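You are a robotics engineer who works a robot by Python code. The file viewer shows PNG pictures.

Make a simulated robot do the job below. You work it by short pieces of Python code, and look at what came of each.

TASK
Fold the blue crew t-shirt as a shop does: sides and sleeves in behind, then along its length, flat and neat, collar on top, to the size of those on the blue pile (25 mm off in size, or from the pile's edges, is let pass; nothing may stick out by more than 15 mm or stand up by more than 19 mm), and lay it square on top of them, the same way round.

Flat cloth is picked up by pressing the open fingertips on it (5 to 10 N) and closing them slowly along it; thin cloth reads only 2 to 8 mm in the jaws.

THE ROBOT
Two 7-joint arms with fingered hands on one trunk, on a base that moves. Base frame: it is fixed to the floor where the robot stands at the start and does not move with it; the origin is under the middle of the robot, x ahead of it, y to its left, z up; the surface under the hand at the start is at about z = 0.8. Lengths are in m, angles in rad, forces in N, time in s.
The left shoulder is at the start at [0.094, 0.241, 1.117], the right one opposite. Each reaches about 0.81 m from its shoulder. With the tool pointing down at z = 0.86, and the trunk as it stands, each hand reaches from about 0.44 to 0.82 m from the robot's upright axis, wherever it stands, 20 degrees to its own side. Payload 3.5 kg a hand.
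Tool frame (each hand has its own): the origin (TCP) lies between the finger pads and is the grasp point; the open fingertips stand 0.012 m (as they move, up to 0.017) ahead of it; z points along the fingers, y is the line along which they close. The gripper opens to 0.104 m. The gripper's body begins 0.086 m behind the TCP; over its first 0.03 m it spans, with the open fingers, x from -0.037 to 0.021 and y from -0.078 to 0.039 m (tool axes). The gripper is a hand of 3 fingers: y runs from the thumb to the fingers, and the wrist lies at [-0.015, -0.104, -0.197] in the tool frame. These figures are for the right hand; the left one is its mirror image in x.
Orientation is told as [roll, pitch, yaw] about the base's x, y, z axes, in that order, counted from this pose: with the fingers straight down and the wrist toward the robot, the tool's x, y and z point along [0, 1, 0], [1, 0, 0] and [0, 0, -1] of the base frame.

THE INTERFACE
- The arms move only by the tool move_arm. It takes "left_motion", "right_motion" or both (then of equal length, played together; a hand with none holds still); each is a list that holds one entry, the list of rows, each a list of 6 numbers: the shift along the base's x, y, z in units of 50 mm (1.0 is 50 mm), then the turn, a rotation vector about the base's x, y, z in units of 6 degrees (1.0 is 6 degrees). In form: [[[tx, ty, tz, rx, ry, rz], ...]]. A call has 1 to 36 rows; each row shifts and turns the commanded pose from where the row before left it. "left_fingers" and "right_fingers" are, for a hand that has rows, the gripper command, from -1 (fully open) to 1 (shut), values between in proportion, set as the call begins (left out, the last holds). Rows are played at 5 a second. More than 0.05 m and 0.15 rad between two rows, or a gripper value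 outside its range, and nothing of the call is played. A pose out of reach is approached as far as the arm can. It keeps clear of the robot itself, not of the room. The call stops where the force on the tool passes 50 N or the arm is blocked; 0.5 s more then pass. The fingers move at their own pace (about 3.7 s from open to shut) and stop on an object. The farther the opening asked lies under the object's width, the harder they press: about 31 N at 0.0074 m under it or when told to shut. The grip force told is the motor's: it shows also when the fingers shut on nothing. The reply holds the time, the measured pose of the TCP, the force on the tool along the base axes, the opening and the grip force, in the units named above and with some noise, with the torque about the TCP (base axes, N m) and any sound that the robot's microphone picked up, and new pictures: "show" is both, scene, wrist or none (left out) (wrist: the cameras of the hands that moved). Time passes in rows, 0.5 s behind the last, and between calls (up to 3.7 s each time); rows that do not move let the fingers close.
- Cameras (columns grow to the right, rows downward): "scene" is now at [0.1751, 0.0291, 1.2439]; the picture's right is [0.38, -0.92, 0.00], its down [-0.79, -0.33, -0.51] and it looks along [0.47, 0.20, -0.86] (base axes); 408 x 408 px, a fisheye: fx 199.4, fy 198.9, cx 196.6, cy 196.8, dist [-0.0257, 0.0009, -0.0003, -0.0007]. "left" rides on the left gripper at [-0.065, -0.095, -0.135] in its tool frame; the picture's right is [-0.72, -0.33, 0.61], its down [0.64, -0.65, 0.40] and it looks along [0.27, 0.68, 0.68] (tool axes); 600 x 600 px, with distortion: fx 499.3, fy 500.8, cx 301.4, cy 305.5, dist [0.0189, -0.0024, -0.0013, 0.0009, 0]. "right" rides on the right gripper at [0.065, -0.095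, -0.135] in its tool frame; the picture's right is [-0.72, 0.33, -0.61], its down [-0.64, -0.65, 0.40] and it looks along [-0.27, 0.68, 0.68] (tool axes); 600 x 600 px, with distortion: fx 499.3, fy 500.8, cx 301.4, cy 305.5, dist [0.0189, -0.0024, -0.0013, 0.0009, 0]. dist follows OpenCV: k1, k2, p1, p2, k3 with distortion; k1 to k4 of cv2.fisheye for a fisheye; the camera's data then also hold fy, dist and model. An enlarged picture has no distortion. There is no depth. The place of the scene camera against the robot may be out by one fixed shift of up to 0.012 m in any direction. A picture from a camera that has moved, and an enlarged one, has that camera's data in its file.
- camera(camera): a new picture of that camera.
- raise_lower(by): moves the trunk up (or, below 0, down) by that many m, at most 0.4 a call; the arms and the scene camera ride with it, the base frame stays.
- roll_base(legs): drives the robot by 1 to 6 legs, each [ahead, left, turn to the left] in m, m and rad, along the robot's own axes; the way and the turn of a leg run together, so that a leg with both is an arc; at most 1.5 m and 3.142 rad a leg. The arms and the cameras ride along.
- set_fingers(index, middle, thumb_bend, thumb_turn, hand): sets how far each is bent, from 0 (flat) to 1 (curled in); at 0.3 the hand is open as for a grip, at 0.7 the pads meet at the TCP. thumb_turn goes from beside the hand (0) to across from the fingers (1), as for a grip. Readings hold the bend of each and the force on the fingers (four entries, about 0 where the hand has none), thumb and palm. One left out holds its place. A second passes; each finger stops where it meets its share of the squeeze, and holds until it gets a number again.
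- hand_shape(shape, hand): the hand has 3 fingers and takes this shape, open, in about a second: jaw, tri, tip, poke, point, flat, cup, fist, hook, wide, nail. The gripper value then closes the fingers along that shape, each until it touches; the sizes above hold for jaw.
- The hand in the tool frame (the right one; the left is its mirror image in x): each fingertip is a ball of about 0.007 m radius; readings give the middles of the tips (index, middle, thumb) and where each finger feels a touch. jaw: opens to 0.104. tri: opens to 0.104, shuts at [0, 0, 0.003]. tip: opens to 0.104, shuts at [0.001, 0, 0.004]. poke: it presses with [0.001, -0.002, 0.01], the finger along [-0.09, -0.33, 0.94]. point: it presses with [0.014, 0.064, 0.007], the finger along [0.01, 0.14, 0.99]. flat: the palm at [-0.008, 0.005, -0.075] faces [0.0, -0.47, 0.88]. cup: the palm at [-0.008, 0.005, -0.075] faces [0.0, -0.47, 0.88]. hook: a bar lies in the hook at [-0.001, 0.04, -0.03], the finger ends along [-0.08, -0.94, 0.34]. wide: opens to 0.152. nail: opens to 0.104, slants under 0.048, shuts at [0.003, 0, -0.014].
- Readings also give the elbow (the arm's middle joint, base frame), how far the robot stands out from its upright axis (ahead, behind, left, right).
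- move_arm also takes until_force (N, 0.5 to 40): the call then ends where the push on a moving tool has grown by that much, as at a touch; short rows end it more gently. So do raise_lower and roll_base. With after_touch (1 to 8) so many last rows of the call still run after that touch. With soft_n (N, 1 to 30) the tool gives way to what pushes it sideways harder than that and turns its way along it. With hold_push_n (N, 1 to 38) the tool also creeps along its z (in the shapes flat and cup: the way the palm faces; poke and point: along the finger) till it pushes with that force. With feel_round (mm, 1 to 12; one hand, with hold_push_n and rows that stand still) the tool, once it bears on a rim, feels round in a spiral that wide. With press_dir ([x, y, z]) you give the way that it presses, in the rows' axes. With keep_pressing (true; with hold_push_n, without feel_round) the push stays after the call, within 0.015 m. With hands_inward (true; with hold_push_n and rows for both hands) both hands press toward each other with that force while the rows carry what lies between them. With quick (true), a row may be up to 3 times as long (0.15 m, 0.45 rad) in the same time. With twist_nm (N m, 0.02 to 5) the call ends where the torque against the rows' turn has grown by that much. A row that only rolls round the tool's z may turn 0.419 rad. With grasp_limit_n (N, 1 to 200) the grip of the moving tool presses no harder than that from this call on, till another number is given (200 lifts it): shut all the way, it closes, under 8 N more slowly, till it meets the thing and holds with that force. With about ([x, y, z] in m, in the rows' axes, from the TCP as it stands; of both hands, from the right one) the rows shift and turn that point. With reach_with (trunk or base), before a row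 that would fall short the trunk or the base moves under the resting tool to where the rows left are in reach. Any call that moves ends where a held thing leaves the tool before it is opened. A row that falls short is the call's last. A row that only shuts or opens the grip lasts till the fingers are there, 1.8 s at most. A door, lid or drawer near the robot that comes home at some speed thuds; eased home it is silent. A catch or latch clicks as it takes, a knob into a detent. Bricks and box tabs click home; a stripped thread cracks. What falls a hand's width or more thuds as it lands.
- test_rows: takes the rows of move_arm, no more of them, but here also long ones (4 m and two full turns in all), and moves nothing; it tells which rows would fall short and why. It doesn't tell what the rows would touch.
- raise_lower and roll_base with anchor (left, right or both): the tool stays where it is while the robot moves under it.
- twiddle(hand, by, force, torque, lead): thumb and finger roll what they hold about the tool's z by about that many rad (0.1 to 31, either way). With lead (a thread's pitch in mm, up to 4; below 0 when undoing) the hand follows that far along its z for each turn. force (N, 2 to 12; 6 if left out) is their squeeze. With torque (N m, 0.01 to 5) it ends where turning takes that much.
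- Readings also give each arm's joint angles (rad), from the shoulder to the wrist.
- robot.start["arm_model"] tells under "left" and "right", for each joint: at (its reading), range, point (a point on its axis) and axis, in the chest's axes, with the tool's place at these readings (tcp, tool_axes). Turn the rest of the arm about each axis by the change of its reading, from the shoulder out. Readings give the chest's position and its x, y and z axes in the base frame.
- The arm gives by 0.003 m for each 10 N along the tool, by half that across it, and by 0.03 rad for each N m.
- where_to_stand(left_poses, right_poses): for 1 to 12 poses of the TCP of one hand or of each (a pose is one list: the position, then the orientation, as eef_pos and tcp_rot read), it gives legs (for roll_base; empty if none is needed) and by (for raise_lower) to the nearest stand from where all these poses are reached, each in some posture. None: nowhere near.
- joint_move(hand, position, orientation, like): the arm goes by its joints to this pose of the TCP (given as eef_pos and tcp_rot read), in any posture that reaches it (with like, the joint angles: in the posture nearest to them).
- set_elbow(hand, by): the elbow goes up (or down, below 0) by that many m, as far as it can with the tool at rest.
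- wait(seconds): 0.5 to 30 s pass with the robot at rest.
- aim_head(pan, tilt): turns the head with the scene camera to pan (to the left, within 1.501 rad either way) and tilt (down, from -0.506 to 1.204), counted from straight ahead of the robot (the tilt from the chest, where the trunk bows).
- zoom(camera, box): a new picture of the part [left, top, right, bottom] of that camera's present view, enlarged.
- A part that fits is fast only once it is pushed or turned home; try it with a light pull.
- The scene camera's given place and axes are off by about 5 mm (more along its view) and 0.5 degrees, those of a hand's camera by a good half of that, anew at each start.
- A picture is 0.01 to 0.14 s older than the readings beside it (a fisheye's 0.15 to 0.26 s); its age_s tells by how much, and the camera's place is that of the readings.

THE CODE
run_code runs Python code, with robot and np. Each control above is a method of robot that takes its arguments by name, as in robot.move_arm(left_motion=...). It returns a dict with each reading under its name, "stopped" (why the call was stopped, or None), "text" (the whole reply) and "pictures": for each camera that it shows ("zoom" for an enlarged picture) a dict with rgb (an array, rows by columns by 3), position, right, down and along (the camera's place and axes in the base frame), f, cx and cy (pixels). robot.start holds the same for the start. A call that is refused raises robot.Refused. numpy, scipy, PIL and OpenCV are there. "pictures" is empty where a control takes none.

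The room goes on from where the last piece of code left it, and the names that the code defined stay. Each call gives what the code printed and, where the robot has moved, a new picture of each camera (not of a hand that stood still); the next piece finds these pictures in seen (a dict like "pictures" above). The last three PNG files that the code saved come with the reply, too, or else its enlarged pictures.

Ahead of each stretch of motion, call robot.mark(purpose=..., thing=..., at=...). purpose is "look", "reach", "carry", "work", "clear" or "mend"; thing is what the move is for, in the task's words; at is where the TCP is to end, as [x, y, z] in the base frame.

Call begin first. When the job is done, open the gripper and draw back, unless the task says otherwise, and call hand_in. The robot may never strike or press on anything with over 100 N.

Request:
begin()

```text
The code runs in /workdir/runs/start0.
t: 0.0
left_eef_pos: [0.4289, 0.355, 1.1229]
left_tcp_rot: [0.0, -0.002, 0.002]
left_ft_force: [0.0, 0.0, 0.0]
left_torque: [0.0, 0.0, 0.0]
left_grip_width: 0.1036
left_grasp_force: 0.1
left_shape: jaw
left_bend: [0.3, 0.3, 0.3, 0.97]
left_finger forces: [0.1, 0.0, 0.1, 0.0, 0.1, 0.0]
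left_fingertips: [[-0.0061, 0.0578, 0.0036], [0.0113, 0.0596, 0.0038], [0.0001, -0.0597, 0.0018]]
left_joint angles: [0.112, 1.815, 0.724, 2.124, 1.707, -1.449, 0.71]
left_elbow: [0.124, 0.528, 1.206]
right_eef_pos: [0.5469, -0.0245, 1.0332]
right_tcp_rot: [0.0, 0.0, 0.0]
right_ft_force: [0.0, 0.0, 0.0]
right_torque: [0.0, 0.0, 0.0]
right_grip_width: 0.1036
right_grasp_force: 0.1
right_shape: jaw
right_bend: [0.3, 0.3, 0.3, 0.97]
right_finger forces: [0.0, 0.0, 0.1, 0.0, 0.0, 0.1]
right_fingertips: [[0.0056, 0.0586, 0.0032], [-0.0117, 0.059, 0.0042], [0.0005, -0.0598, 0.0019]]
right_joint angles: [1.878, 0.3, -1.314, 1.74, -2.075, 1.723, -1.808]
right_elbow: [0.388, -0.303, 1.154]
trunk travel left (down, up): [-0.215, 0.539]
robot x, y, heading: [0.0015, 0.0022, -0.001]
stands out: [0.62, 0.24, 0.6, 0.36]
chest position: [0.074, 0.0, 1.121]
chest axes: [[0.9787, 0.0, -0.2055], [0.0, 1.0, 0.0], [0.2055, 0.0, 0.9787]]
head pan, tilt: [0.394, 1.031]
at 0 s; pictures: scene, right, left
```

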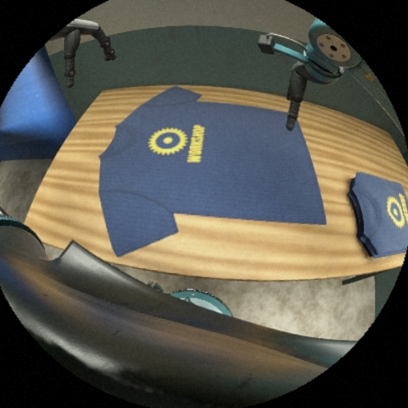

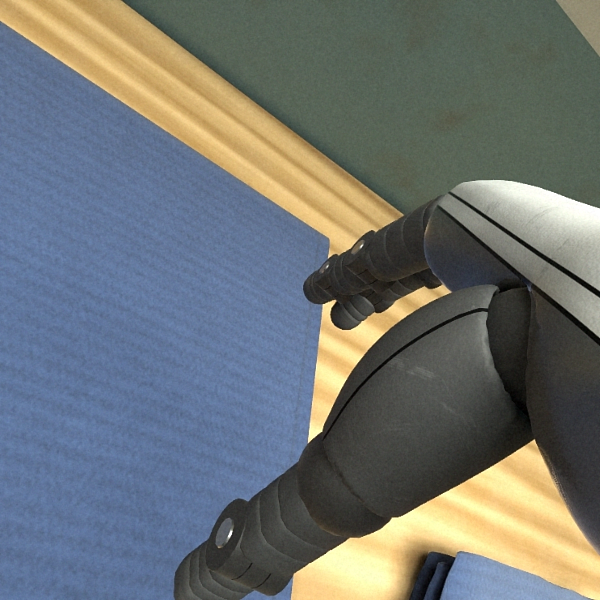

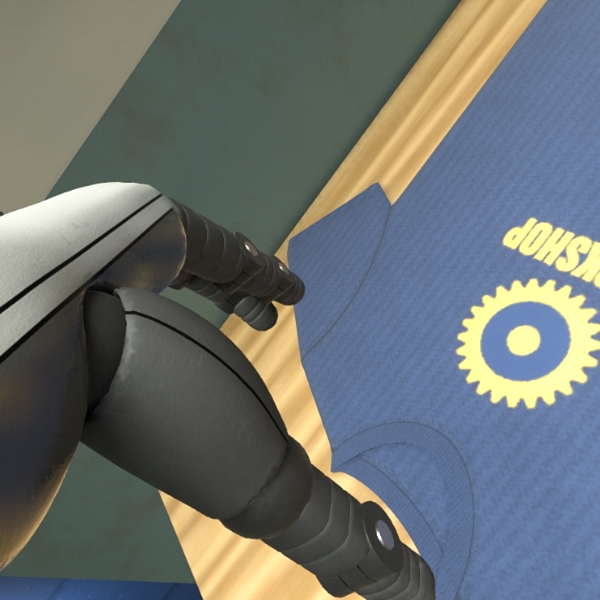

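```python
import json
s=robot.start
print(s.keys())
for k,v in s['pictures'].items():
    print(k,{a:(b if a!='rgb' else b.shape) for a,b in v.items()})
print(s['arm_model'])
print(s['text'])
r=robot.zoom(camera='scene',box=[300,140,408,280])
print({a:(b if a!='rgb' else b.shape) for a,b in r['pictures']['zoom'].items()})
r2=robot.zoom(camera='scene',box=[60,60,340,300])
```

```text
dict_keys(['stopped', 'text', 't', 'left_eef_pos', 'left_tcp_rot', 'left_ft_force', 'left_torque', 'left_grip_width', 'left_grasp_force', 'left_shape', 'left_bend', 'left_finger forces', 'left_fingertips', 'left_joint angles', 'left_elbow', 'right_eef_pos', 'right_tcp_rot', 'right_ft_force', 'right_torque', 'right_grip_width', 'right_grasp_force', 'right_shape', 'right_bend', 'right_finger forces', 'right_fingertips', 'right_joint angles', 'right_elbow', 'trunk travel left (down, up)', 'robot x, y, heading', 'stands out', 'chest position', 'chest axes', 'head pan, tilt', 'pictures', 'arm_model'])
scene {'position': array([0.1751, 0.0291, 1.2439]), 'right': array([ 0.384 , -0.9233,  0.    ]), 'down': array([-0.7926, -0.3297, -0.5129]), 'along': array([ 0.4736,  0.197 , -0.8585]), 'f': 199.4, 'cx': 196.6, 'cy': 196.8, 'fy': 198.9, 'dist': array([-0.0257,  0.0009, -0.0003, -0.0007]), 'model': 'fisheye', 'age_s': 0.214, 'rgb': (408, 408, 3)}
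right {'position': array([0.4516, 0.0402, 1.1678]), 'right': array([ 0.3264, -0.7195,  0.6131]), 'down': array([-0.6528, -0.6407, -0.4043]), 'along': array([ 0.6836, -0.2682, -0.6788]), 'f': 499.3, 'cx': 301.4, 'cy': 305.5, 'fy': 500.8, 'dist': array([ 0.0189, -0.0024, -0.0013,  0.0009,  0.    ]), 'model': 'radial', 'age_s': 0.071, 'rgb': (600, 600, 3)}
left {'position': array([0.3345, 0.2891, 1.2581]), 'right': array([-0.325 , -0.7196, -0.6138]), 'down': array([-0.6534,  0.64  , -0.4044]), 'along': array([ 0.6838,  0.2697, -0.6781]), 'f': 499.3, 'cx': 301.4, 'cy': 305.5, 'fy': 500.8, 'dist': array([ 0.0189, -0.0024, -0.0013,  0.0009,  0.    ]), 'model': 'radial', 'age_s': 0.102, 'rgb': (600, 600, 3)}
{'left': {'at': [0.11205, 1.81584, 0.72396, 2.12319, 1.70693, -1.44932, 0.70965], 'range': [[-1.15192, 2.96706], [-0.40143, 2.56563], [-2.56563, 2.56563], [0.03491, 2.51327], [-2.86234, 2.86234], [-2.00713, 2.00713], [-3.00197, 3.00197]], 'point': [[0.02, 0.1735, 0.0], [0.02, 0.2405, 0.0], [0.0175, 0.3283, 0.0218], [0.0312, 0.5285, 0.0935], [0.0929, 0.4923, 0.1537], [0.204, 0.37, 0.2462], [0.2455, 0.37, 0.2101]], 'axis': [[0.0, -1.0, 0.0], [0.9937, 0.0, 0.1118], [0.0271, -0.9701, -0.2411], [0.7394, 0.1818, -0.6482], [-0.5868, 0.6459, -0.4883], [-0.4272, -0.7593, -0.4909], [-0.7539, -0.0006, 0.657]], 'slides': [False, False, False, False, False, False, False], 'tcp': [0.347, 0.355, 0.0748], 'tool_axes': [[-0.0011, 1.0, -0.0004], [0.9784, 0.0012, 0.2067], [0.2067, -0.0002, -0.9784]]}, 'right': {'at': [1.87797, 0.30055, -1.31493, 1.74097, -2.07502, 1.72177, -1.80834], 'range': [[-1.15192, 2.96706], [-0.40143, 2.56563], [-2.56563, 2.56563], [0.03491, 2.51327], [-2.86234, 2.86234], [-2.00713, 2.00713], [-3.00197, 3.00197]], 'point': [[0.02, -0.1735, 0.0], [0.02, -0.2405, 0.0], [0.1024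, -0.2673, 0.0261], [0.3002, -0.3032, 0.0965], [0.3305, -0.2215, 0.1308], [0.338, -0.0396, 0.1827], [0.3794, -0.0396, 0.1465]], 'axis': [[0.0, -1.0, 0.0], [0.3024, 0.0, -0.9532], [0.9105, -0.296, 0.2889], [-0.364, -0.2418, 0.8995], [0.0394, 0.9608, 0.2743], [-0.6389, 0.2353, -0.7324], [0.7536, 0.0001, -0.6573]], 'slides': [False, False, False, False, False, False, False], 'tcp': [0.4808, -0.0245, 0.0112], 'tool_axes': [[-0.0001, 1.0, 0.0001], [0.9785, 0.0001, 0.2063], [0.2063, 0.0001, -0.9785]]}}
t: 0.0
left_eef_pos: [0.4289, 0.355, 1.1229]
left_tcp_rot: [0.0, -0.002, 0.002]
left_ft_force: [0.0, 0.0, 0.0]
left_torque: [0.0, 0.0, 0.0]
left_grip_width: 0.1036
left_grasp_force: 0.1
left_shape: jaw
left_bend: [0.3, 0.3, 0.3, 0.97]
left_finger forces: [0.1, 0.0, 0.1, 0.0, 0.1, 0.0]
left_fingertips: [[-0.0061, 0.0578, 0.0036], [0.0113, 0.0596, 0.0038], [0.0001, -0.0597, 0.0018]]
left_joint angles: [0.112, 1.815, 0.724, 2.124, 1.707, -1.449, 0.71]
left_elbow: [0.124, 0.528, 1.206]
right_eef_pos: [0.5469, -0.0245, 1.0332]
right_tcp_rot: [0.0, 0.0, 0.0]
right_ft_force: [0.0, 0.0, 0.0]
right_torque: [0.0, 0.0, 0.0]
right_grip_width: 0.1036
right_grasp_force: 0.1
right_shape: jaw
right_bend: [0.3, 0.3, 0.3, 0.97]
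right_finger forces: [0.0, 0.0, 0.1, 0.0, 0.0, 0.1]
right_fingertips: [[0.0056, 0.0586, 0.0032], [-0.0117, 0.059, 0.0042], [0.0005, -0.0598, 0.0019]]
right_joint angles: [1.878, 0.3, -1.314, 1.74, -2.075, 1.723, -1.808]
right_elbow: [0.388, -0.303, 1.154]
trunk travel left (down, up): [-0.215, 0.539]
robot x, y, heading: [0.0015, 0.0022, -0.001]
stands out: [0.62, 0.24, 0.6, 0.36]
chest position: [0.074, 0.0, 1.121]
chest axes: [[0.9787, 0.0, -0.2055], [0.0, 1.0, 0.0], [0.2055, 0.0, 0.9787]]
head pan, tilt: [0.394, 1.031]
{'position': array([0.1751, 0.0291, 1.2439]), 'right': array([ 0.384 , -0.9233,  0.    ]), 'down': array([-0.7926, -0.3297, -0.5129]), 'along': array([ 0.4736,  0.197 , -0.8585]), 'f': 95.1, 'cx': 203.8, 'cy': 203.8, 'age_s': 0.214, 'rgb': (408, 408, 3)}
at 0 s; pictures: 002_zoom.png, 003_zoom.png
```

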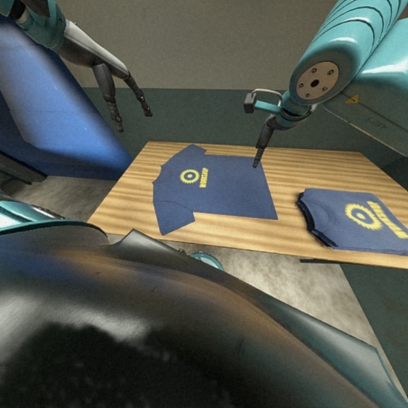

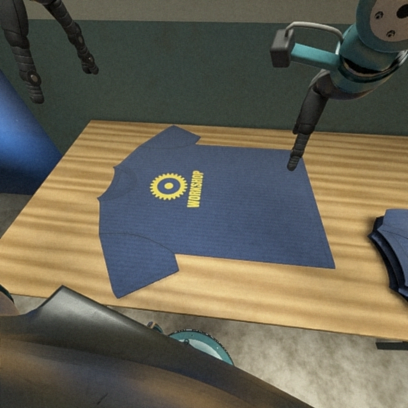

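```python
import cv2
from PIL import Image, ImageDraw
def proj(cam,P):
    P=np.asarray(P,float); d=P-np.asarray(cam['position'])
    x=d@np.asarray(cam['right']); y=d@np.asarray(cam['down']); z=d@np.asarray(cam['along'])
    m=cam.get('model'); f=cam['f']; fy=cam.get('fy',f)
    if m=='fisheye':
        r=np.hypot(x,y); th=np.arctan2(r,z); k=cam['dist']
        td=th*(1+k[0]*th**2+k[1]*th**4+k[2]*th**6+k[3]*th**8)
        u=f*td*x/np.maximum(r,1e-9)+cam['cx']; v=fy*td*y/np.maximum(r,1e-9)+cam['cy']
        bad=th>1.45
    else:
        zz=np.maximum(z,1e-6); a=x/zz;b=y/zz; bad=(z<=0)|(np.abs(a)>3)|(np.abs(b)>3)
        if m=='radial':
            k1,k2,p1,p2,k3=cam['dist']; r2=a*a+b*b; bad=bad|(r2>1.5)
            g=1+k1*r2+k2*r2**2+k3*r2**3
            a,b=a*g+2*p1*a*b+p2*(r2+2*a*a), b*g+p1*(r2+2*b*b)+2*p2*a*b
        u=f*a+cam['cx']; v=fy*b+cam['cy']
    u=np.where(bad,-1e4,u); v=np.where(bad,-1e4,v)
    return np.stack([u,v],-1)
def ray(cam,u,v):
    m=cam.get('model'); f=cam['f']; fy=cam.get('fy',f)
    K=np.array([[f,0,cam['cx']],[0,fy,cam['cy']],[0,0,1.]])
    if m=='fisheye':
        a=(u-cam['cx'])/f; b=(v-cam['cy'])/fy; td=np.hypot(a,b); th=td; k=cam['dist']
        for i in range(20): th=td/(1+k[0]*th**2+k[1]*th**4+k[2]*th**6+k[3]*th**8)
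        d=np.array([np.sin(th)*a/max(td,1e-9),np.sin(th)*b/max(td,1e-9),np.cos(th)])
    elif m=='radial':
        p=cv2.undistortPoints(np.array([[[u,v]]],float),K,np.array(cam['dist']))[0,0]; d=np.array([p[0],p[1],1])
    else: d=np.array([(u-cam['cx'])/f,(v-cam['cy'])/fy,1])
    d=d[0]*np.asarray(cam['right'])+d[1]*np.asarray(cam['down'])+d[2]*np.asarray(cam['along'])
    return d/np.linalg.norm(d)
def hit(cam,u,v,z=0.8):
    d=ray(cam,u,v); p=np.asarray(cam['position']); return p+d*(z-p[2])/d[2]
def tri(obs):
    A=np.zeros((3,3));b=np.zeros(3)
    for cam,u,v in obs:
        d=ray(cam,u,v);M=np.eye(3)-np.outer(d,d);A+=M;b+=M@np.asarray(cam['position'])
    P=np.linalg.solve(A,b)
    return P,[float(np.linalg.norm(np.cross(P-np.asarray(c['position']),ray(c,u,v)))) for c,u,v in obs]
def ortho(cam,z=0.8,xr=(0.2,1.1),yr=(-0.7,0.75),res=0.0015,grid=0.1,name=None,marks=()):
    # image up = +x, image left = +y
    xs=np.arange(xr[1],xr[0],-res); ys=np.arange(yr[1],yr[0],-res)
    X,Y=np.meshgrid(xs,ys,indexing='ij'); P=np.stack([X,Y,np.full_like(X,z)],-1)
    uv=proj(cam,P).astype(np.float32)
    im=cv2.remap(np.ascontiguousarray(cam['rgb']),uv[...,0],uv[...,1],cv2.INTER_CUBIC)
    if name:
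        I=Image.fromarray(im); D=ImageDraw.Draw(I,'RGBA')
        if grid:
            for gx in np.arange(np.ceil(xr[0]/grid)*grid,xr[1],grid):
                r=(xr[1]-gx)/res; D.line([(0,r),(im.shape[1],r)],fill=(255,255,255,60)); D.text((2,r),f'{gx:.2f}',fill=(255,40,40,255))
            for gy in np.arange(np.ceil(yr[0]/grid)*grid,yr[1],grid):
                c=(yr[1]-gy)/res; D.line([(c,0),(c,im.shape[0])],fill=(255,255,255,60)); D.text((c+2,2),f'{gy:.2f}',fill=(255,40,40,255))
        for m in marks:
            r=(xr[1]-m[0])/res;c=(yr[1]-m[1])/res; D.ellipse([c-3,r-3,c+3,r+3],outline=(255,0,0,255))
        I.save(name)
    return im
S0=dict(robot.start['pictures'])
ortho(S0['scene'],name='o_scene.png')
robot.mark(purpose='look',thing='blue pile',at=[0.547,-0.0245,1.033])
r=robot.aim_head(pan=-0.6,tilt=0.9)
S1=r['pictures']['scene']
print(r['text'])
ortho(S1,name='o_scene1.png',yr=(-0.9,0.55))
```

```text
t: 1.7
left_eef_pos: [0.4289, 0.355, 1.1229]
left_tcp_rot: [0.0, -0.002, 0.002]
left_ft_force: [-0.1, 0.0, -0.1]
left_torque: [0.0, -0.02, 0.01]
left_grip_width: 0.1036
left_grasp_force: 0.1
left_shape: jaw
left_bend: [0.3, 0.3, 0.3, 0.97]
left_finger forces: [0.1, 0.0, 0.0, 0.0, 0.0, 0.0]
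left_fingertips: [[-0.0061, 0.0578, 0.0036], [0.0113, 0.0596, 0.0038], [0.0001, -0.0597, 0.0018]]
left_joint angles: [0.112, 1.815, 0.724, 2.124, 1.707, -1.449, 0.71]
left_elbow: [0.124, 0.528, 1.206]
right_eef_pos: [0.5469, -0.0245, 1.0332]
right_tcp_rot: [0.0, 0.0, 0.0]
right_ft_force: [0.1, 0.0, -0.2]
right_torque: [0.0, 0.01, 0.01]
right_grip_width: 0.1036
right_grasp_force: 0.0
right_shape: jaw
right_bend: [0.3, 0.3, 0.3, 0.97]
right_finger forces: [0.0, 0.0, 0.0, 0.0, 0.0, 0.1]
right_fingertips: [[0.0056, 0.0586, 0.0032], [-0.0117, 0.059, 0.0042], [0.0005, -0.0598, 0.0019]]
right_joint angles: [1.878, 0.3, -1.314, 1.74, -2.075, 1.723, -1.808]
right_elbow: [0.388, -0.303, 1.154]
trunk travel left (down, up): [-0.215, 0.539]
robot x, y, heading: [0.0015, 0.0022, -0.001]
stands out: [0.62, 0.24, 0.6, 0.36]
chest position: [0.074, 0.0, 1.121]
chest axes: [[0.9787, 0.0, -0.2055], [0.0, 1.0, 0.0], [0.2055, 0.0, 0.9787]]
head pan, tilt: [-0.6, 0.901]
at 2 s; pictures: scene, o_scene.png, o_scene1.png
```

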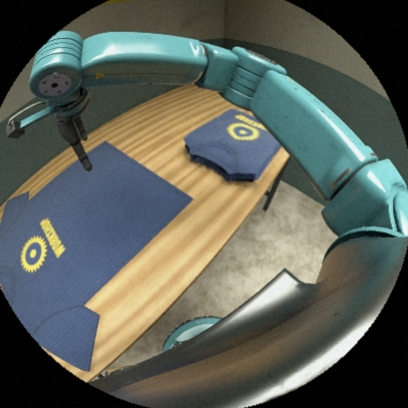

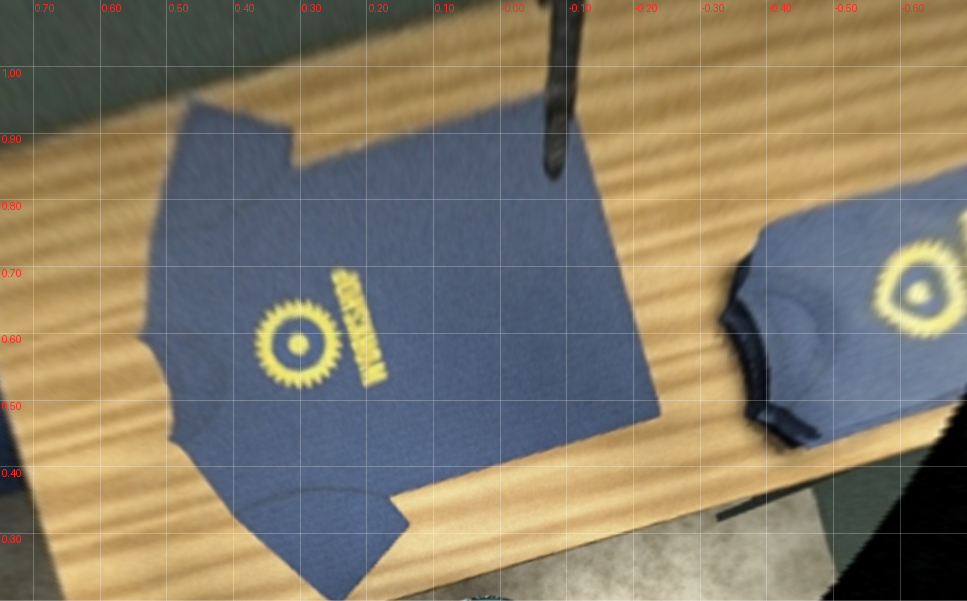

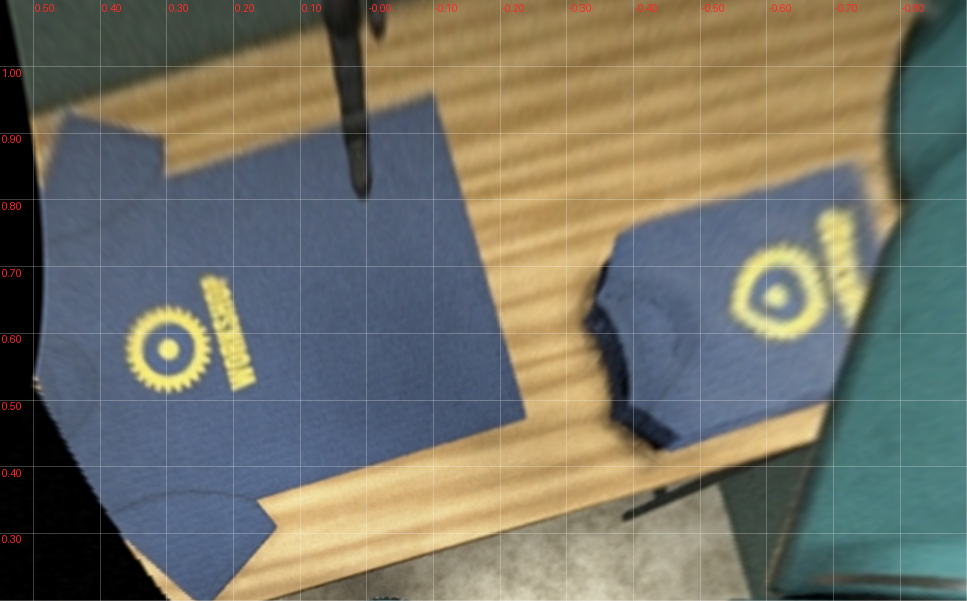

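```python
def crop(cam,box,k,name,grid=10):
    I=Image.fromarray(cam['rgb']).crop(box).resize(((box[2]-box[0])*k,(box[3]-box[1])*k),Image.BICUBIC)
    D=ImageDraw.Draw(I,'RGBA')
    if grid:
        for x in range((box[0]//grid+1)*grid,box[2],grid):
            c=(x-box[0]+.5)*k; D.line([(c,0),(c,8)],fill=(255,0,0,255)); D.text((c+1,8),str(x),fill=(255,0,0,255))
        for y in range((box[1]//grid+1)*grid,box[3],grid):
            c=(y-box[1]+.5)*k; D.line([(0,c),(8,c)],fill=(255,0,0,255)); D.text((9,c-4),str(y),fill=(255,0,0,255))
    I.save(name)
def blob(cam,u,v,rad):
    im=cam['rgb'].astype(float); yy,xx=np.mgrid[:im.shape[0],:im.shape[1]]
    w=np.clip(im[...,0]+im[...,1]-2*im[...,2],0,None)
    for i in range(5):
        m=((xx-u)**2+(yy-v)**2<rad**2)*w; u=(m*xx).sum()/m.sum(); v=(m*yy).sum()/m.sum()
    return u,v
gL=blob(S0['left'],522,340,24); g0=blob(S0['scene'],168,141,5); g1=blob(S1,34,254,5)
print(gL,g0,g1)
print(tri([(S0['left'],*gL),(S0['scene'],*g0)]),tri([(S0['left'],*gL),(S1,*g1)]))
for c,g in((S0['left'],gL),(S0['scene'],g0),(S1,g1)): print(hit(c,*g))
print(S1['position'])
print(hit(S0['right'],329.5,239),hit(S1,106,141))
z=robot.zoom(camera='scene',box=[175,90,300,200])
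Z1=z['pictures']['zoom']; print({a:(b if a!='rgb' else b.shape) for a,b in Z1.items()})
Image.fromarray(Z1['rgb']).resize((816,816),Image.BICUBIC).save('z1.png')
ortho(S0['left'],name='oL.png',xr=(0.35,1.05),yr=(0.0,0.7),res=0.001,grid=0.05)
ortho(S0['right'],name='oR.png',xr=(0.35,1.15),yr=(-0.55,0.3),res=0.001,grid=0.05)
```

```text
(np.float64(523.0699845565781), np.float64(339.99447950077916)) (np.float64(167.45248166948676), np.float64(139.86787930062042)) (np.float64(32.66892637553208), np.float64(253.08261075201008))
(array([0.55477772, 0.28581369, 0.82873749]), [0.0027893467385357628, 0.0027893467385357675]) (array([0.56120123, 0.28642219, 0.81460629]), [0.0018967278754679496, 0.0018967278754682178])
[0.56665508 0.28712238 0.8       ]
[0.58441421 0.30277368 0.8       ]
[0.57632308 0.29736012 0.8       ]
[ 0.1756 -0.048   1.2545]
[ 0.94258159 -0.0990588   0.8       ] [ 0.94893175 -0.10241582  0.8       ]
{'position': array([ 0.1756, -0.048 ,  1.2545]), 'right': array([-0.5647, -0.8253,  0.    ]), 'down': array([-0.6468,  0.4425, -0.6212]), 'along': array([ 0.5127, -0.3508, -0.7837]), 'f': 524.0, 'cx': 63.7, 'cy': 377.3, 'age_s': 0.205, 'rgb': (408, 408, 3)}
at 2 s; pictures: z1.png, oL.png, oR.png
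```

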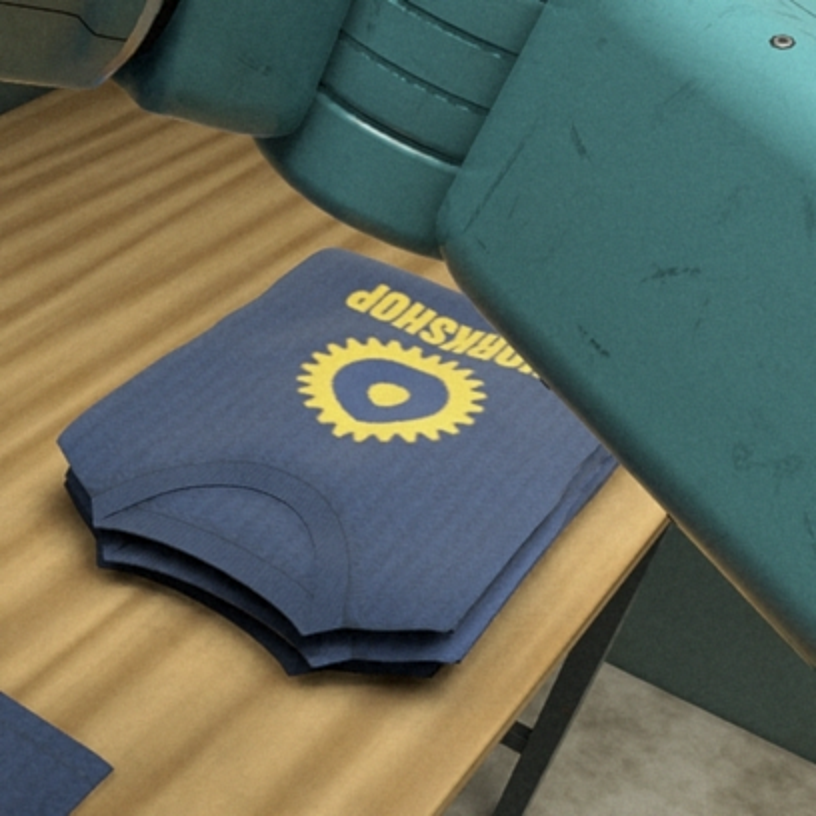

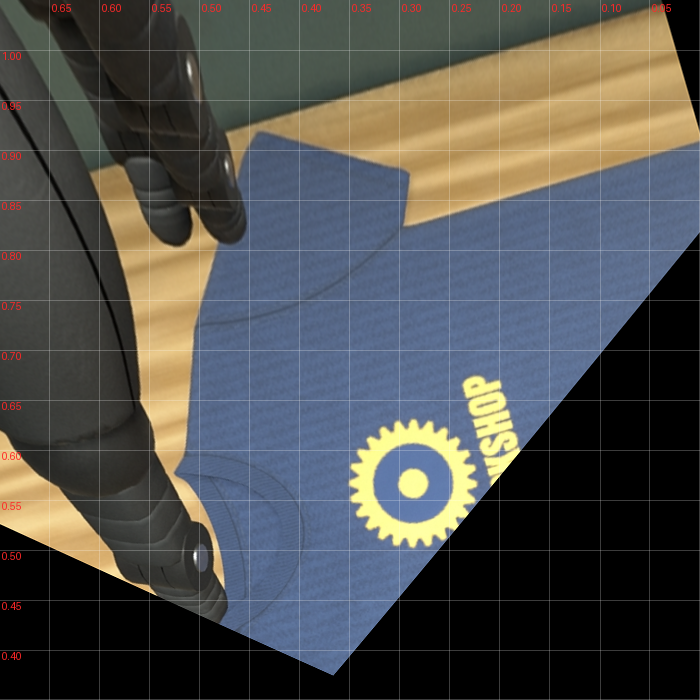

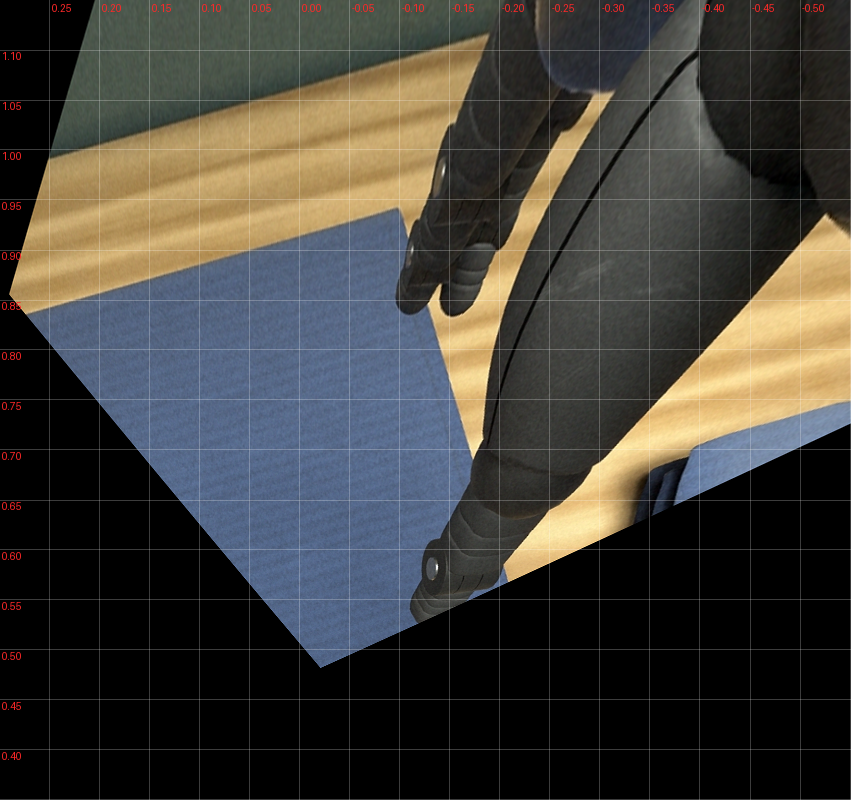

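```python
import os,glob
def zoom(cam,box): return robot.zoom(camera=cam,box=[int(b) for b in box])['pictures']['zoom']
def zoom_at(camname,cam,P,half):
    uv=proj(cam,np.array(P,float)); n=cam['rgb'].shape[0]
    x0=int(np.clip(uv[0]-half,0,n-2*half)); y0=int(np.clip(uv[1]-half,0,n-2*half))
    return zoom(camname,[x0,y0,x0+2*half,y0+2*half])
ZA={}
ZA['pile_collar']=zoom('scene',[180,120,260,200])
ZA['pile_print']=zoom('scene',[210,95,280,165])
ZA['hemN']=zoom('scene',[160,165,230,235])
ZA['hemF']=zoom('scene',[75,110,145,180])
ZA['gear']=zoom('scene',[10,205,90,285])
ZA['sleeveN']=zoom('scene',[50,290,140,380])
crop(ZA['pile_collar'],(0,0,408,408),2,'a.png',grid=20)
crop(ZA['pile_print'],(0,0,408,408),2,'b.png',grid=20)
th=np.radians(16.3)
U=np.array([np.cos(th),np.sin(th),0]);V=np.array([-np.sin(th),np.cos(th),0])
def W(u,v,z): return u*U+v*V+np.array([0,0,z])
def T(p): p=np.asarray(p); return np.array([p@U,p@V,p[2]])
for uu in (0.48,0.78):
  for pit in (0,):
    print(uu,robot.where_to_stand(left_poses=[list(W(uu,0.29,0.81))+[0,pit,th]],right_poses=[list(W(uu,-0.34,0.81))+[0,pit,th]])['text'])
```

```text
0.48 legs: []
by: 0.0
0.78 legs: [[0.075, 0.15, 0.0], [0.0, 0.0, 0.262]]
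by: 0.0
at 2 s; pictures: scene, a.png, b.png
```

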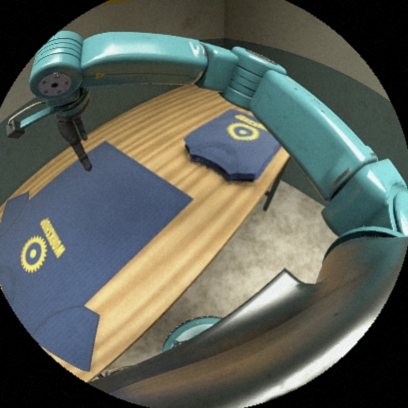

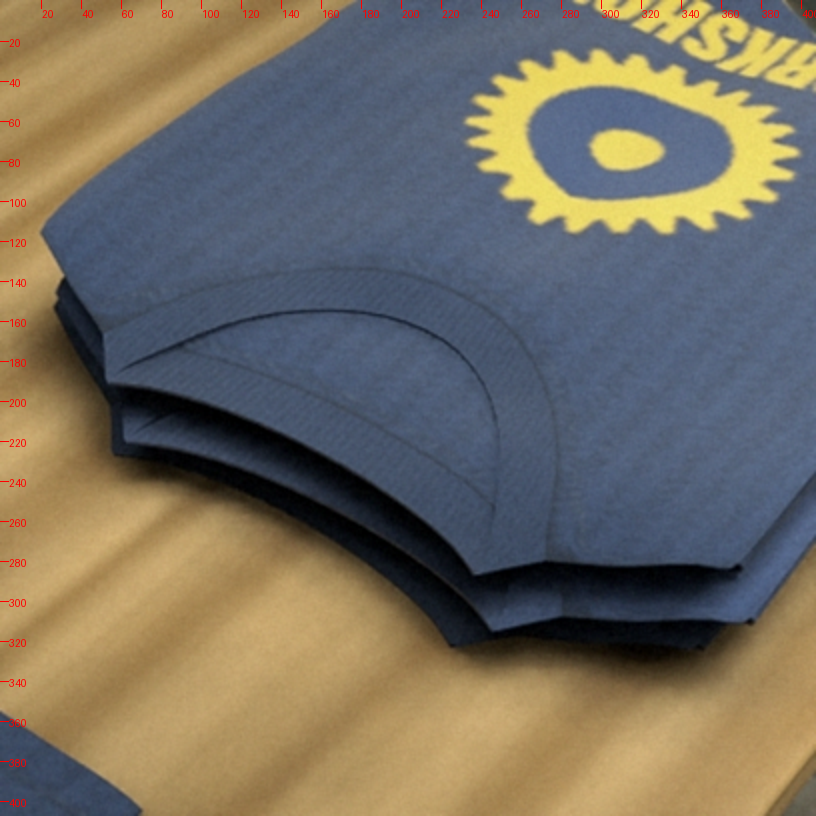

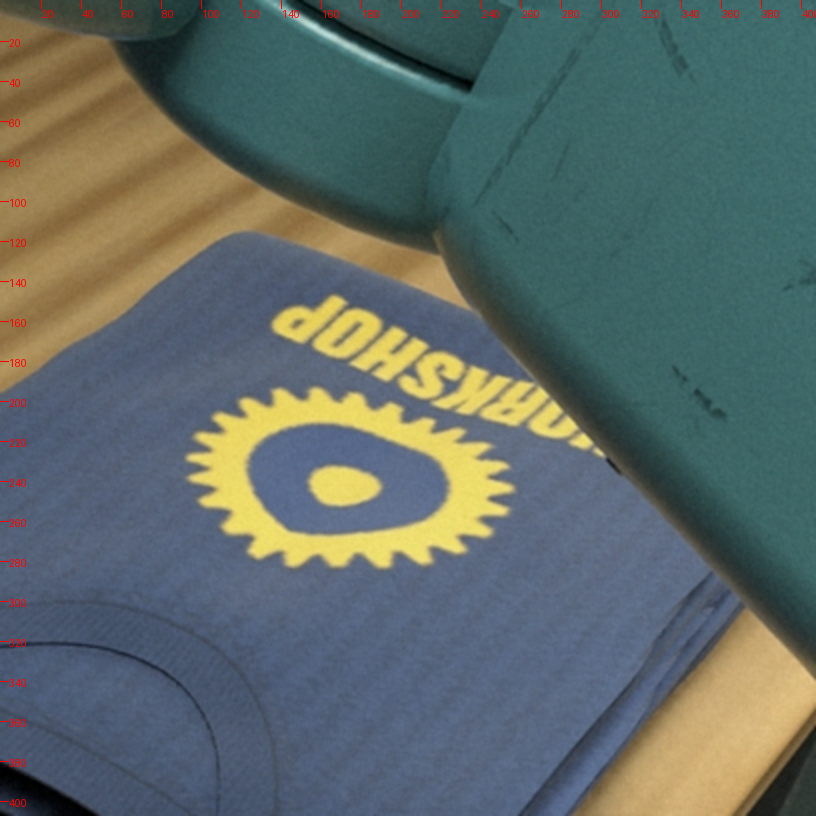

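```python
def brief(r,hands=('left','right')):
    print('t',r['t'],'stopped',r['stopped'],'base',r.get('robot x, y, heading'),'chest',r.get('chest position'))
    for h in hands:
        print(h,'T',np.round(T(r[h+'_eef_pos']),4),'rot',r[h+'_tcp_rot'],'F',r[h+'_ft_force'],'w',r[h+'_grip_width'],'gf',r[h+'_grasp_force'],'ff',r[h+'_finger forces'],'elbow',np.round(T(r[h+'_elbow']),3),'q',r[h+'_joint angles'])
    extra=[l for l in r['text'].split('\n') if not l.startswith(('left_','right_','t:','trunk travel','robot x','stands out','chest ','head pan'))]
    if extra: print(extra)
robot.mark(purpose='reach',thing='blue t-shirt',at=[0.53,0.13,1.033])
r=robot.roll_base(legs=[[0,0,0.286]]); brief(r)
r=robot.aim_head(pan=0.0,tilt=1.0); R=r
S2=r['pictures']['scene']
print({a:b for a,b in S2.items() if a!='rgb'})
def orthoT(cams,z=0.8,ur=(0.15,1.1),vr=(-0.9,0.55),res=0.0015,grid=0.1,name=None,marks=(),lines=()):
    if isinstance(cams,dict): cams=[cams]
    us=np.arange(ur[1],ur[0],-res); vs=np.arange(vr[1],vr[0],-res)
    A,B=np.meshgrid(us,vs,indexing='ij'); P=A[...,None]*U+B[...,None]*V; P[...,2]=z
    im=np.zeros(A.shape+(3,),np.uint8)
    for cam in cams:
        uv=proj(cam,P).astype(np.float32); h,w=cam['rgb'].shape[:2]
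        ok=(uv[...,0]>=1)&(uv[...,0]<w-2)&(uv[...,1]>=1)&(uv[...,1]<h-2)
        o=cv2.remap(np.ascontiguousarray(cam['rgb']),uv[...,0],uv[...,1],cv2.INTER_CUBIC); im[ok]=o[ok]
    if name:
        I=Image.fromarray(im); D=ImageDraw.Draw(I,'RGBA')
        if grid:
            for gx in np.arange(np.ceil(ur[0]/grid)*grid,ur[1],grid):
                rr=(ur[1]-gx)/res; D.line([(0,rr),(im.shape[1],rr)],fill=(255,255,255,50)); D.text((2,rr),f'{gx:.2f}',fill=(255,40,40,255))
            for gy in np.arange(np.ceil(vr[0]/grid)*grid,vr[1],grid):
                c=(vr[1]-gy)/res; D.line([(c,0),(c,im.shape[0])],fill=(255,255,255,50)); D.text((c+2,2),f'{gy:.2f}',fill=(255,40,40,255))
        for m in marks:
            rr=(ur[1]-m[0])/res;c=(vr[1]-m[1])/res; D.ellipse([c-3,rr-3,c+3,rr+3],outline=(255,0,0,255))
        for L in lines:
            D.line([((vr[1]-m[1])/res,(ur[1]-m[0])/res) for m in L],fill=(0,255,0,200))
        I.save(name)
    return im
orthoT(S2,name='o2.png')
```

```text
t 3.1 stopped None base [-0.0006, -0.0042, 0.286] chest [0.0712, 0.0205, 1.121]
left T [0.4292 0.3544 1.123 ] rot [0.0, -0.002, 0.285] F [0.0, -0.5, -0.1] w 0.1036 gf 0.0 ff [0.0, 0.0, 0.0, 0.0, 0.1, 0.0] elbow [0.124 0.528 1.206] q [0.112, 1.815, 0.724, 2.124, 1.707, -1.449, 0.71]
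right T [ 0.547  -0.025   1.0332] rot [0.0, 0.0, 0.285] F [0.0, -0.4, -1.3] w 0.1036 gf 0.1 ff [0.0, 0.0, 0.0, 0.0, 0.0, 0.0] elbow [ 0.388 -0.303  1.154] q [1.878, 0.3, -1.314, 1.74, -2.075, 1.723, -1.808]
{'position': array([0.1761, 0.0515, 1.2464]), 'right': array([ 0.2797, -0.9601,  0.    ]), 'down': array([-0.8075, -0.2353, -0.5408]), 'along': array([ 0.5192,  0.1513, -0.8411]), 'f': 199.4, 'cx': 196.6, 'cy': 196.8, 'fy': 198.9, 'dist': array([-0.0257,  0.0009, -0.0003, -0.0007]), 'model': 'fisheye', 'age_s': 0.208}
at 4 s; pictures: scene, right, left, o2.png
```

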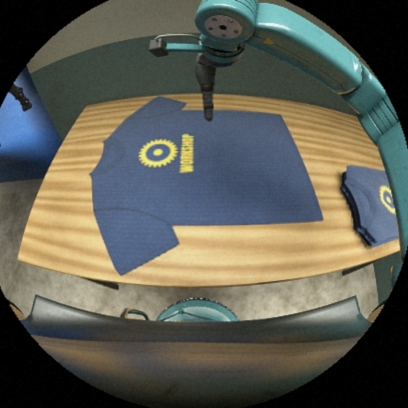

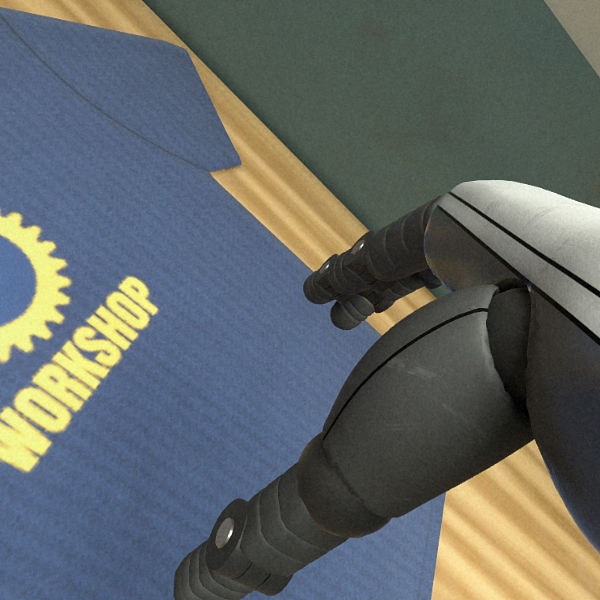

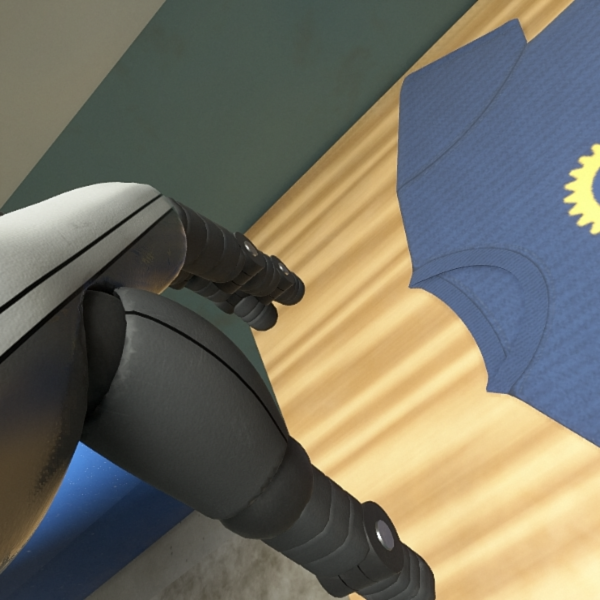

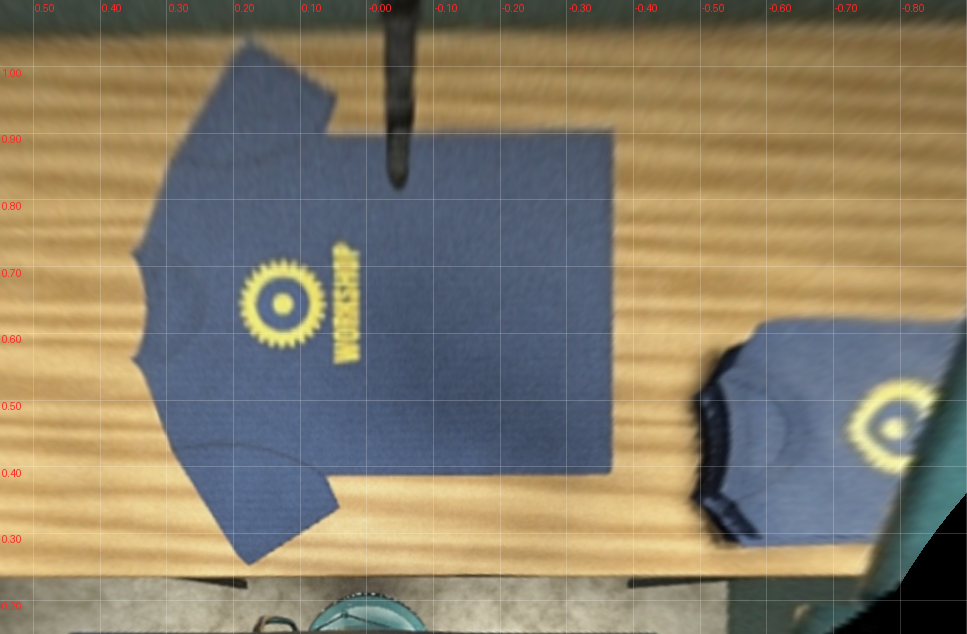

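```python
L2=seen['left'];R2=seen['right'];S2=seen['scene']
def mosaic(cam,ur,vr,z=0.8,half=40,camname='scene',step=None):
    # zoom tiles covering the region
    A,B=np.meshgrid(np.linspace(*ur,25),np.linspace(*vr,25)); P=A[...,None]*U+B[...,None]*V; P[...,2]=z
    uv=proj(cam,P).reshape(-1,2); n=cam['rgb'].shape[0]
    uv=uv[(uv[:,0]>0)&(uv[:,0]<n)&(uv[:,1]>0)&(uv[:,1]<n)]
    st=step or int(half*1.6); cells=sorted(set((int(a//st),int(b//st)) for a,b in uv)); out=[]
    for i,j in cells:
        cx=(i+.5)*st;cy=(j+.5)*st
        if cam.get('model')=='fisheye' and np.hypot(cx-197,cy-197)>185: continue
        x0=int(np.clip(cx-half,0,n-2*half)); y0=int(np.clip(cy-half,0,n-2*half))
        out.append(zoom(camname,[x0,y0,x0+2*half,y0+2*half]))
    out.sort(key=lambda c:c['f'])
    return out
import time;t0=time.time()
M2=mosaic(S2,(0.22,1.06),(-0.85,0.38)); print(len(M2),time.time()-t0)
orthoT([S2]+M2,name='m2.png',ur=(0.2,1.08),vr=(-0.42,0.42),res=0.001,grid=0.05)
orthoT([L2],name='mL.png',ur=(0.2,1.08),vr=(-0.42,0.42),res=0.001,grid=0.05)
orthoT([R2],name='mR.png',ur=(0.2,1.08),vr=(-0.42,0.42),res=0.001,grid=0.05)
```

```text
20 4.541922569274902
at 4 s; pictures: m2.png, mL.png, mR.png
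```

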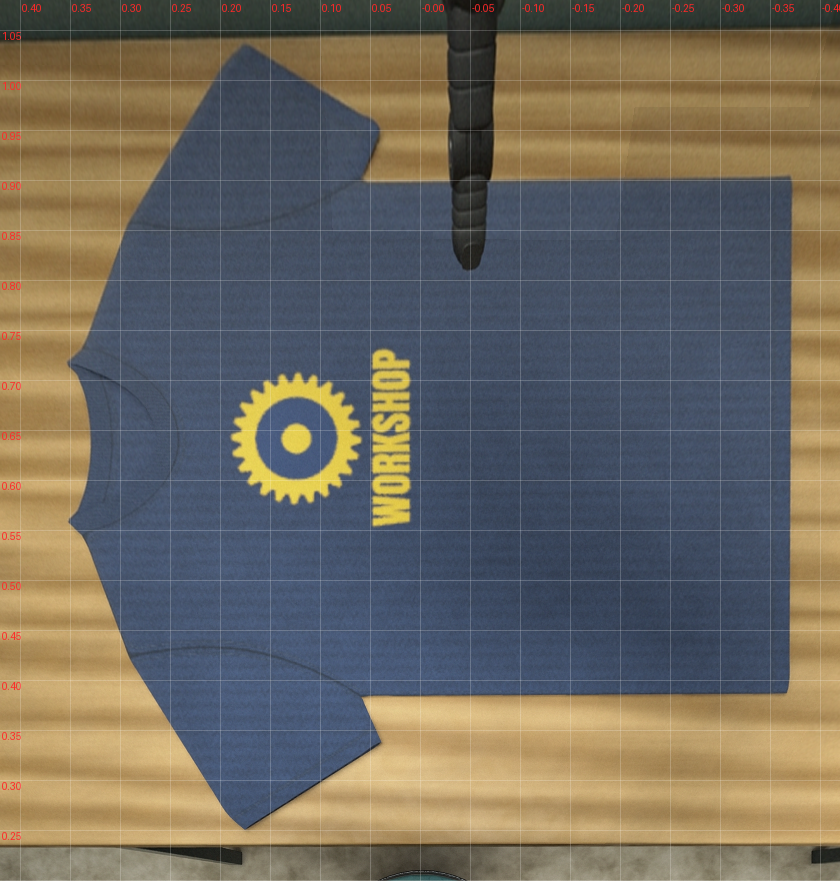

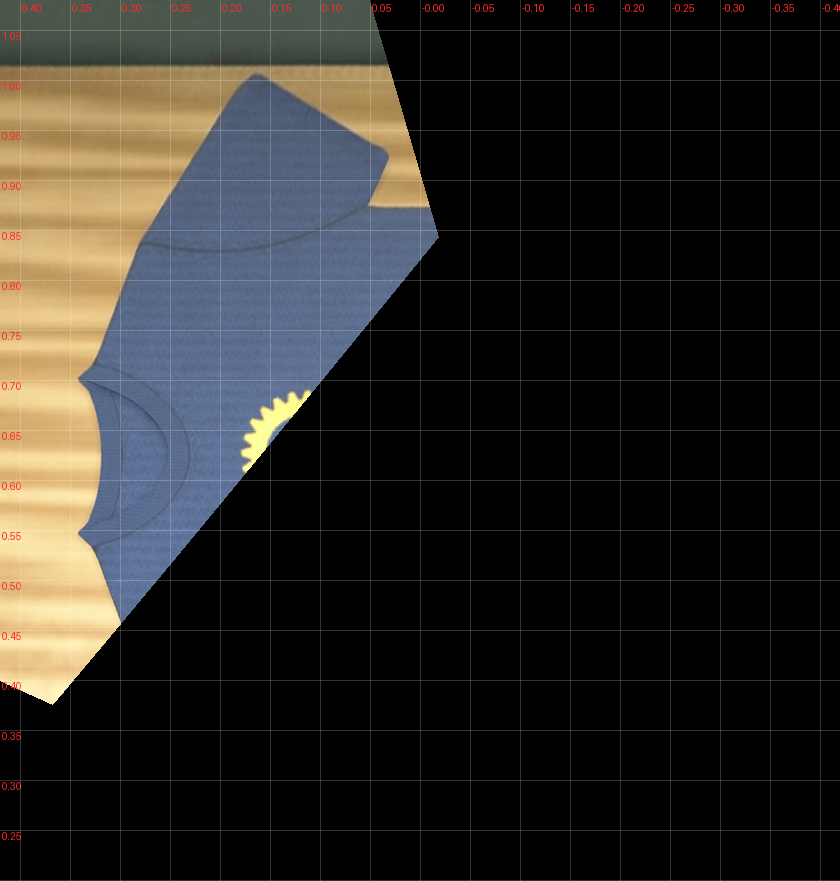

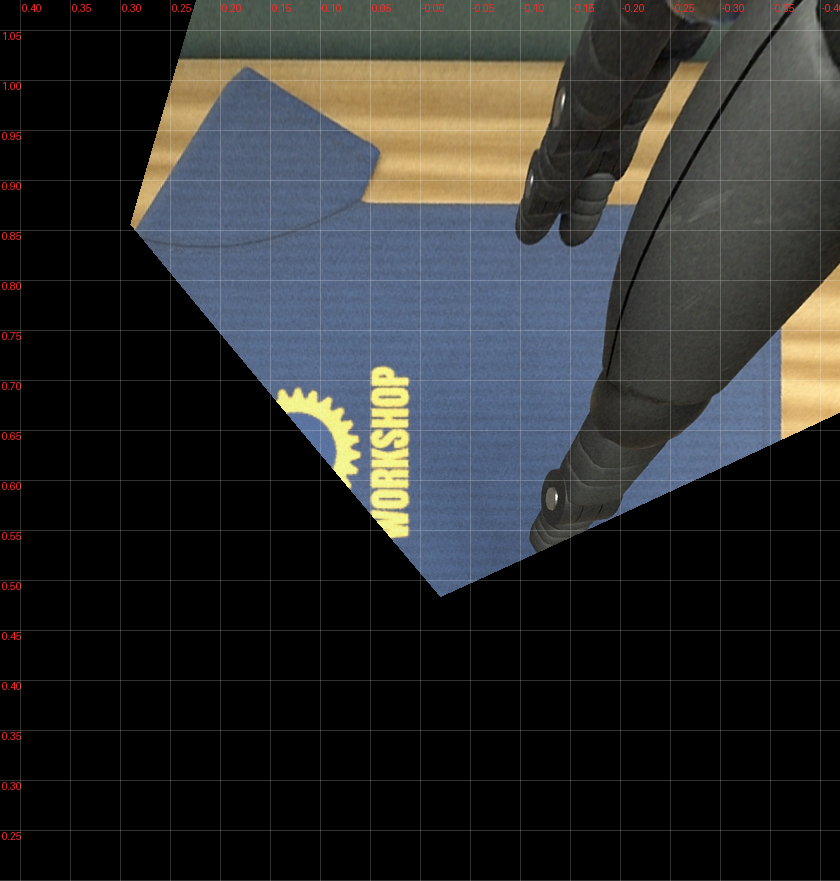

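```python
from scipy.optimize import least_squares
from scipy.spatial.transform import Rotation as Rot
def fromT(cam,col,row,ur1=1.08,vr1=0.42,res=0.001,z=0.8): return (cam,*proj(cam,W(ur1-row*res,vr1-col*res,z)))
def fromB(cam,col,row,x1,y1,res=0.001,z=0.8): return (cam,*proj(cam,np.array([x1-row*res,y1-col*res,z])))
L0=S0['left'];R0=S0['right']
OBS=[] # (name, camkind, cam,u,v, sigma rad)
def add(n,kind,o,s=0.002): OBS.append((n,kind,o[0],o[1],o[2],s))
for n,p in dict(tipF=(246,44),pitF=(363,181),lowF=(380,128),neckF=(68,362),neckN=(68,521),hemF=(791,177),hemN=(788,693),gear=(296,438),tipN=(245,829),pitN=(362,696)).items(): add(n,'scene',fromT(S2,*p))
for n,p in dict(tipF=(257,73),pitF=(368,206),lowF=(389,155),neckF=(78,379),neckN=(78,533)).items(): add(n,'left',fromT(L2,*p))
for n,p in dict(tipF=(246,67),pitF=(362,201),lowF=(380,152)).items(): add(n,'right',fromT(R2,*p))
for n,p in dict(tipF=(258,131),pitF=(404,227),lowF=(410,173),neckF=(174,472)).items(): add(n,'left',fromB(L0,*p,1.05,0.7))
add('gear','left',(L0,*gL)); add('hemF','right',fromB(R0,399,208,1.15,0.3))
add('gear','scene',(S0['scene'],*g0),0.003); add('gear','scene',(S1,*g1),0.003)
add('hemN','scene',(ZA['pile_collar'],71.5,404))
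CAL={k:np.zeros(6) for k in('scene','left','right')}
def corr(cam,kind,cal=None):
    c=(cal or CAL)[kind]; Rm=np.stack([cam['right'],cam['down'],cam['along']],1); 
    u_,_,vt=np.linalg.svd(Rm); Rm=u_@vt
    Rn=Rm@Rot.from_rotvec(c[3:]).as_matrix(); o=dict(cam)
    o['position']=np.asarray(cam['position'])+Rm@c[:3]; o['right'],o['down'],o['along']=Rn.T
    return o
def ba(zprior=(0.803,0.006),flat=None,verbose=True):
    names=sorted(set(o[0] for o in OBS)); 
    P0=np.array([hit(*[o for o in OBS if o[0]==n][0][2:5]) for n in names])
    loc=[]
    for o in OBS:
        c=o[2]; d=ray(c,o[3],o[4]); Rm=np.stack([c['right'],c['down'],c['along']],1); loc.append(np.linalg.solve(Rm,d))
    def f(x):
        cal={k:x[6*i:6*i+6] for i,k in enumerate(('scene','left','right'))}; z=x[18]; P=x[19:].reshape(-1,3); res=[]
        for o,l in zip(OBS,loc):
            c=corr(o[2],o[1],cal); d=l[0]*c['right']+l[1]*c['down']+l[2]*c['along']; q=P[names.index(o[0])]-c['position']
            res+=list(np.cross(d,q/np.linalg.norm(q))/o[5])
        res+=list(cal['scene']/np.array([.007,.007,.009,.006,.006,.006]))
        for k in('left','right'): res+=list(cal[k]/np.array([.002,.002,.003,.004,.004,.004]))
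        res.append((z-zprior[0])/zprior[1])
        res+=[(P[i,2]-z)/0.001 if not n.startswith('p_') else 0 for i,n in enumerate(names)]
        return np.array(res)
    s=least_squares(f,np.r_[np.zeros(18),0.803,P0.ravel()],x_scale=0.01); x=s.x
    for i,k in enumerate(('scene','left','right')): CAL[k]=x[6*i:6*i+6]
    PT={n:T(p) for n,p in zip(names,x[19:].reshape(-1,3))}
    if verbose:
        print('cost',s.cost,'z',x[18]); print({k:np.round(v,4) for k,v in CAL.items()})
        for n in names: print(n,np.round(PT[n],4))
    return PT
PT=ba()
za=zoom_at('scene',S2,W(0.30,0.11,0.8),34); zb=zoom_at('scene',S2,W(0.42,-0.56,0.83),42)
crop(za,(0,0,408,408),2,'a.png',grid=20); crop(zb,(0,0,408,408),2,'b.png',grid=20)
```

```text
cost 7.316302135462348 z 0.8070945560456517
{'scene': array([ 0.0012,  0.0066,  0.0062, -0.0026, -0.0048,  0.0052]), 'left': array([-0.0009,  0.0003, -0.0003, -0.0009, -0.0025, -0.0015]), 'right': array([ 0.    ,  0.0005,  0.0012, -0.0018,  0.0006,  0.    ])}
gear [0.6223 0.1198 0.8075]
hemF [ 0.8661 -0.3544  0.8071]
hemN [ 0.3743 -0.3501  0.8072]
lowF [0.9172 0.0378 0.8074]
neckF [0.6983 0.3426 0.8067]
neckN [0.5446 0.3427 0.8069]
pitF [0.8691 0.0563 0.8068]
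pitN [0.3736 0.0574 0.8071]
tipF [0.9996 0.1684 0.8072]
tipN [0.2458 0.1709 0.8071]
at 4 s; pictures: a.png, b.png
```

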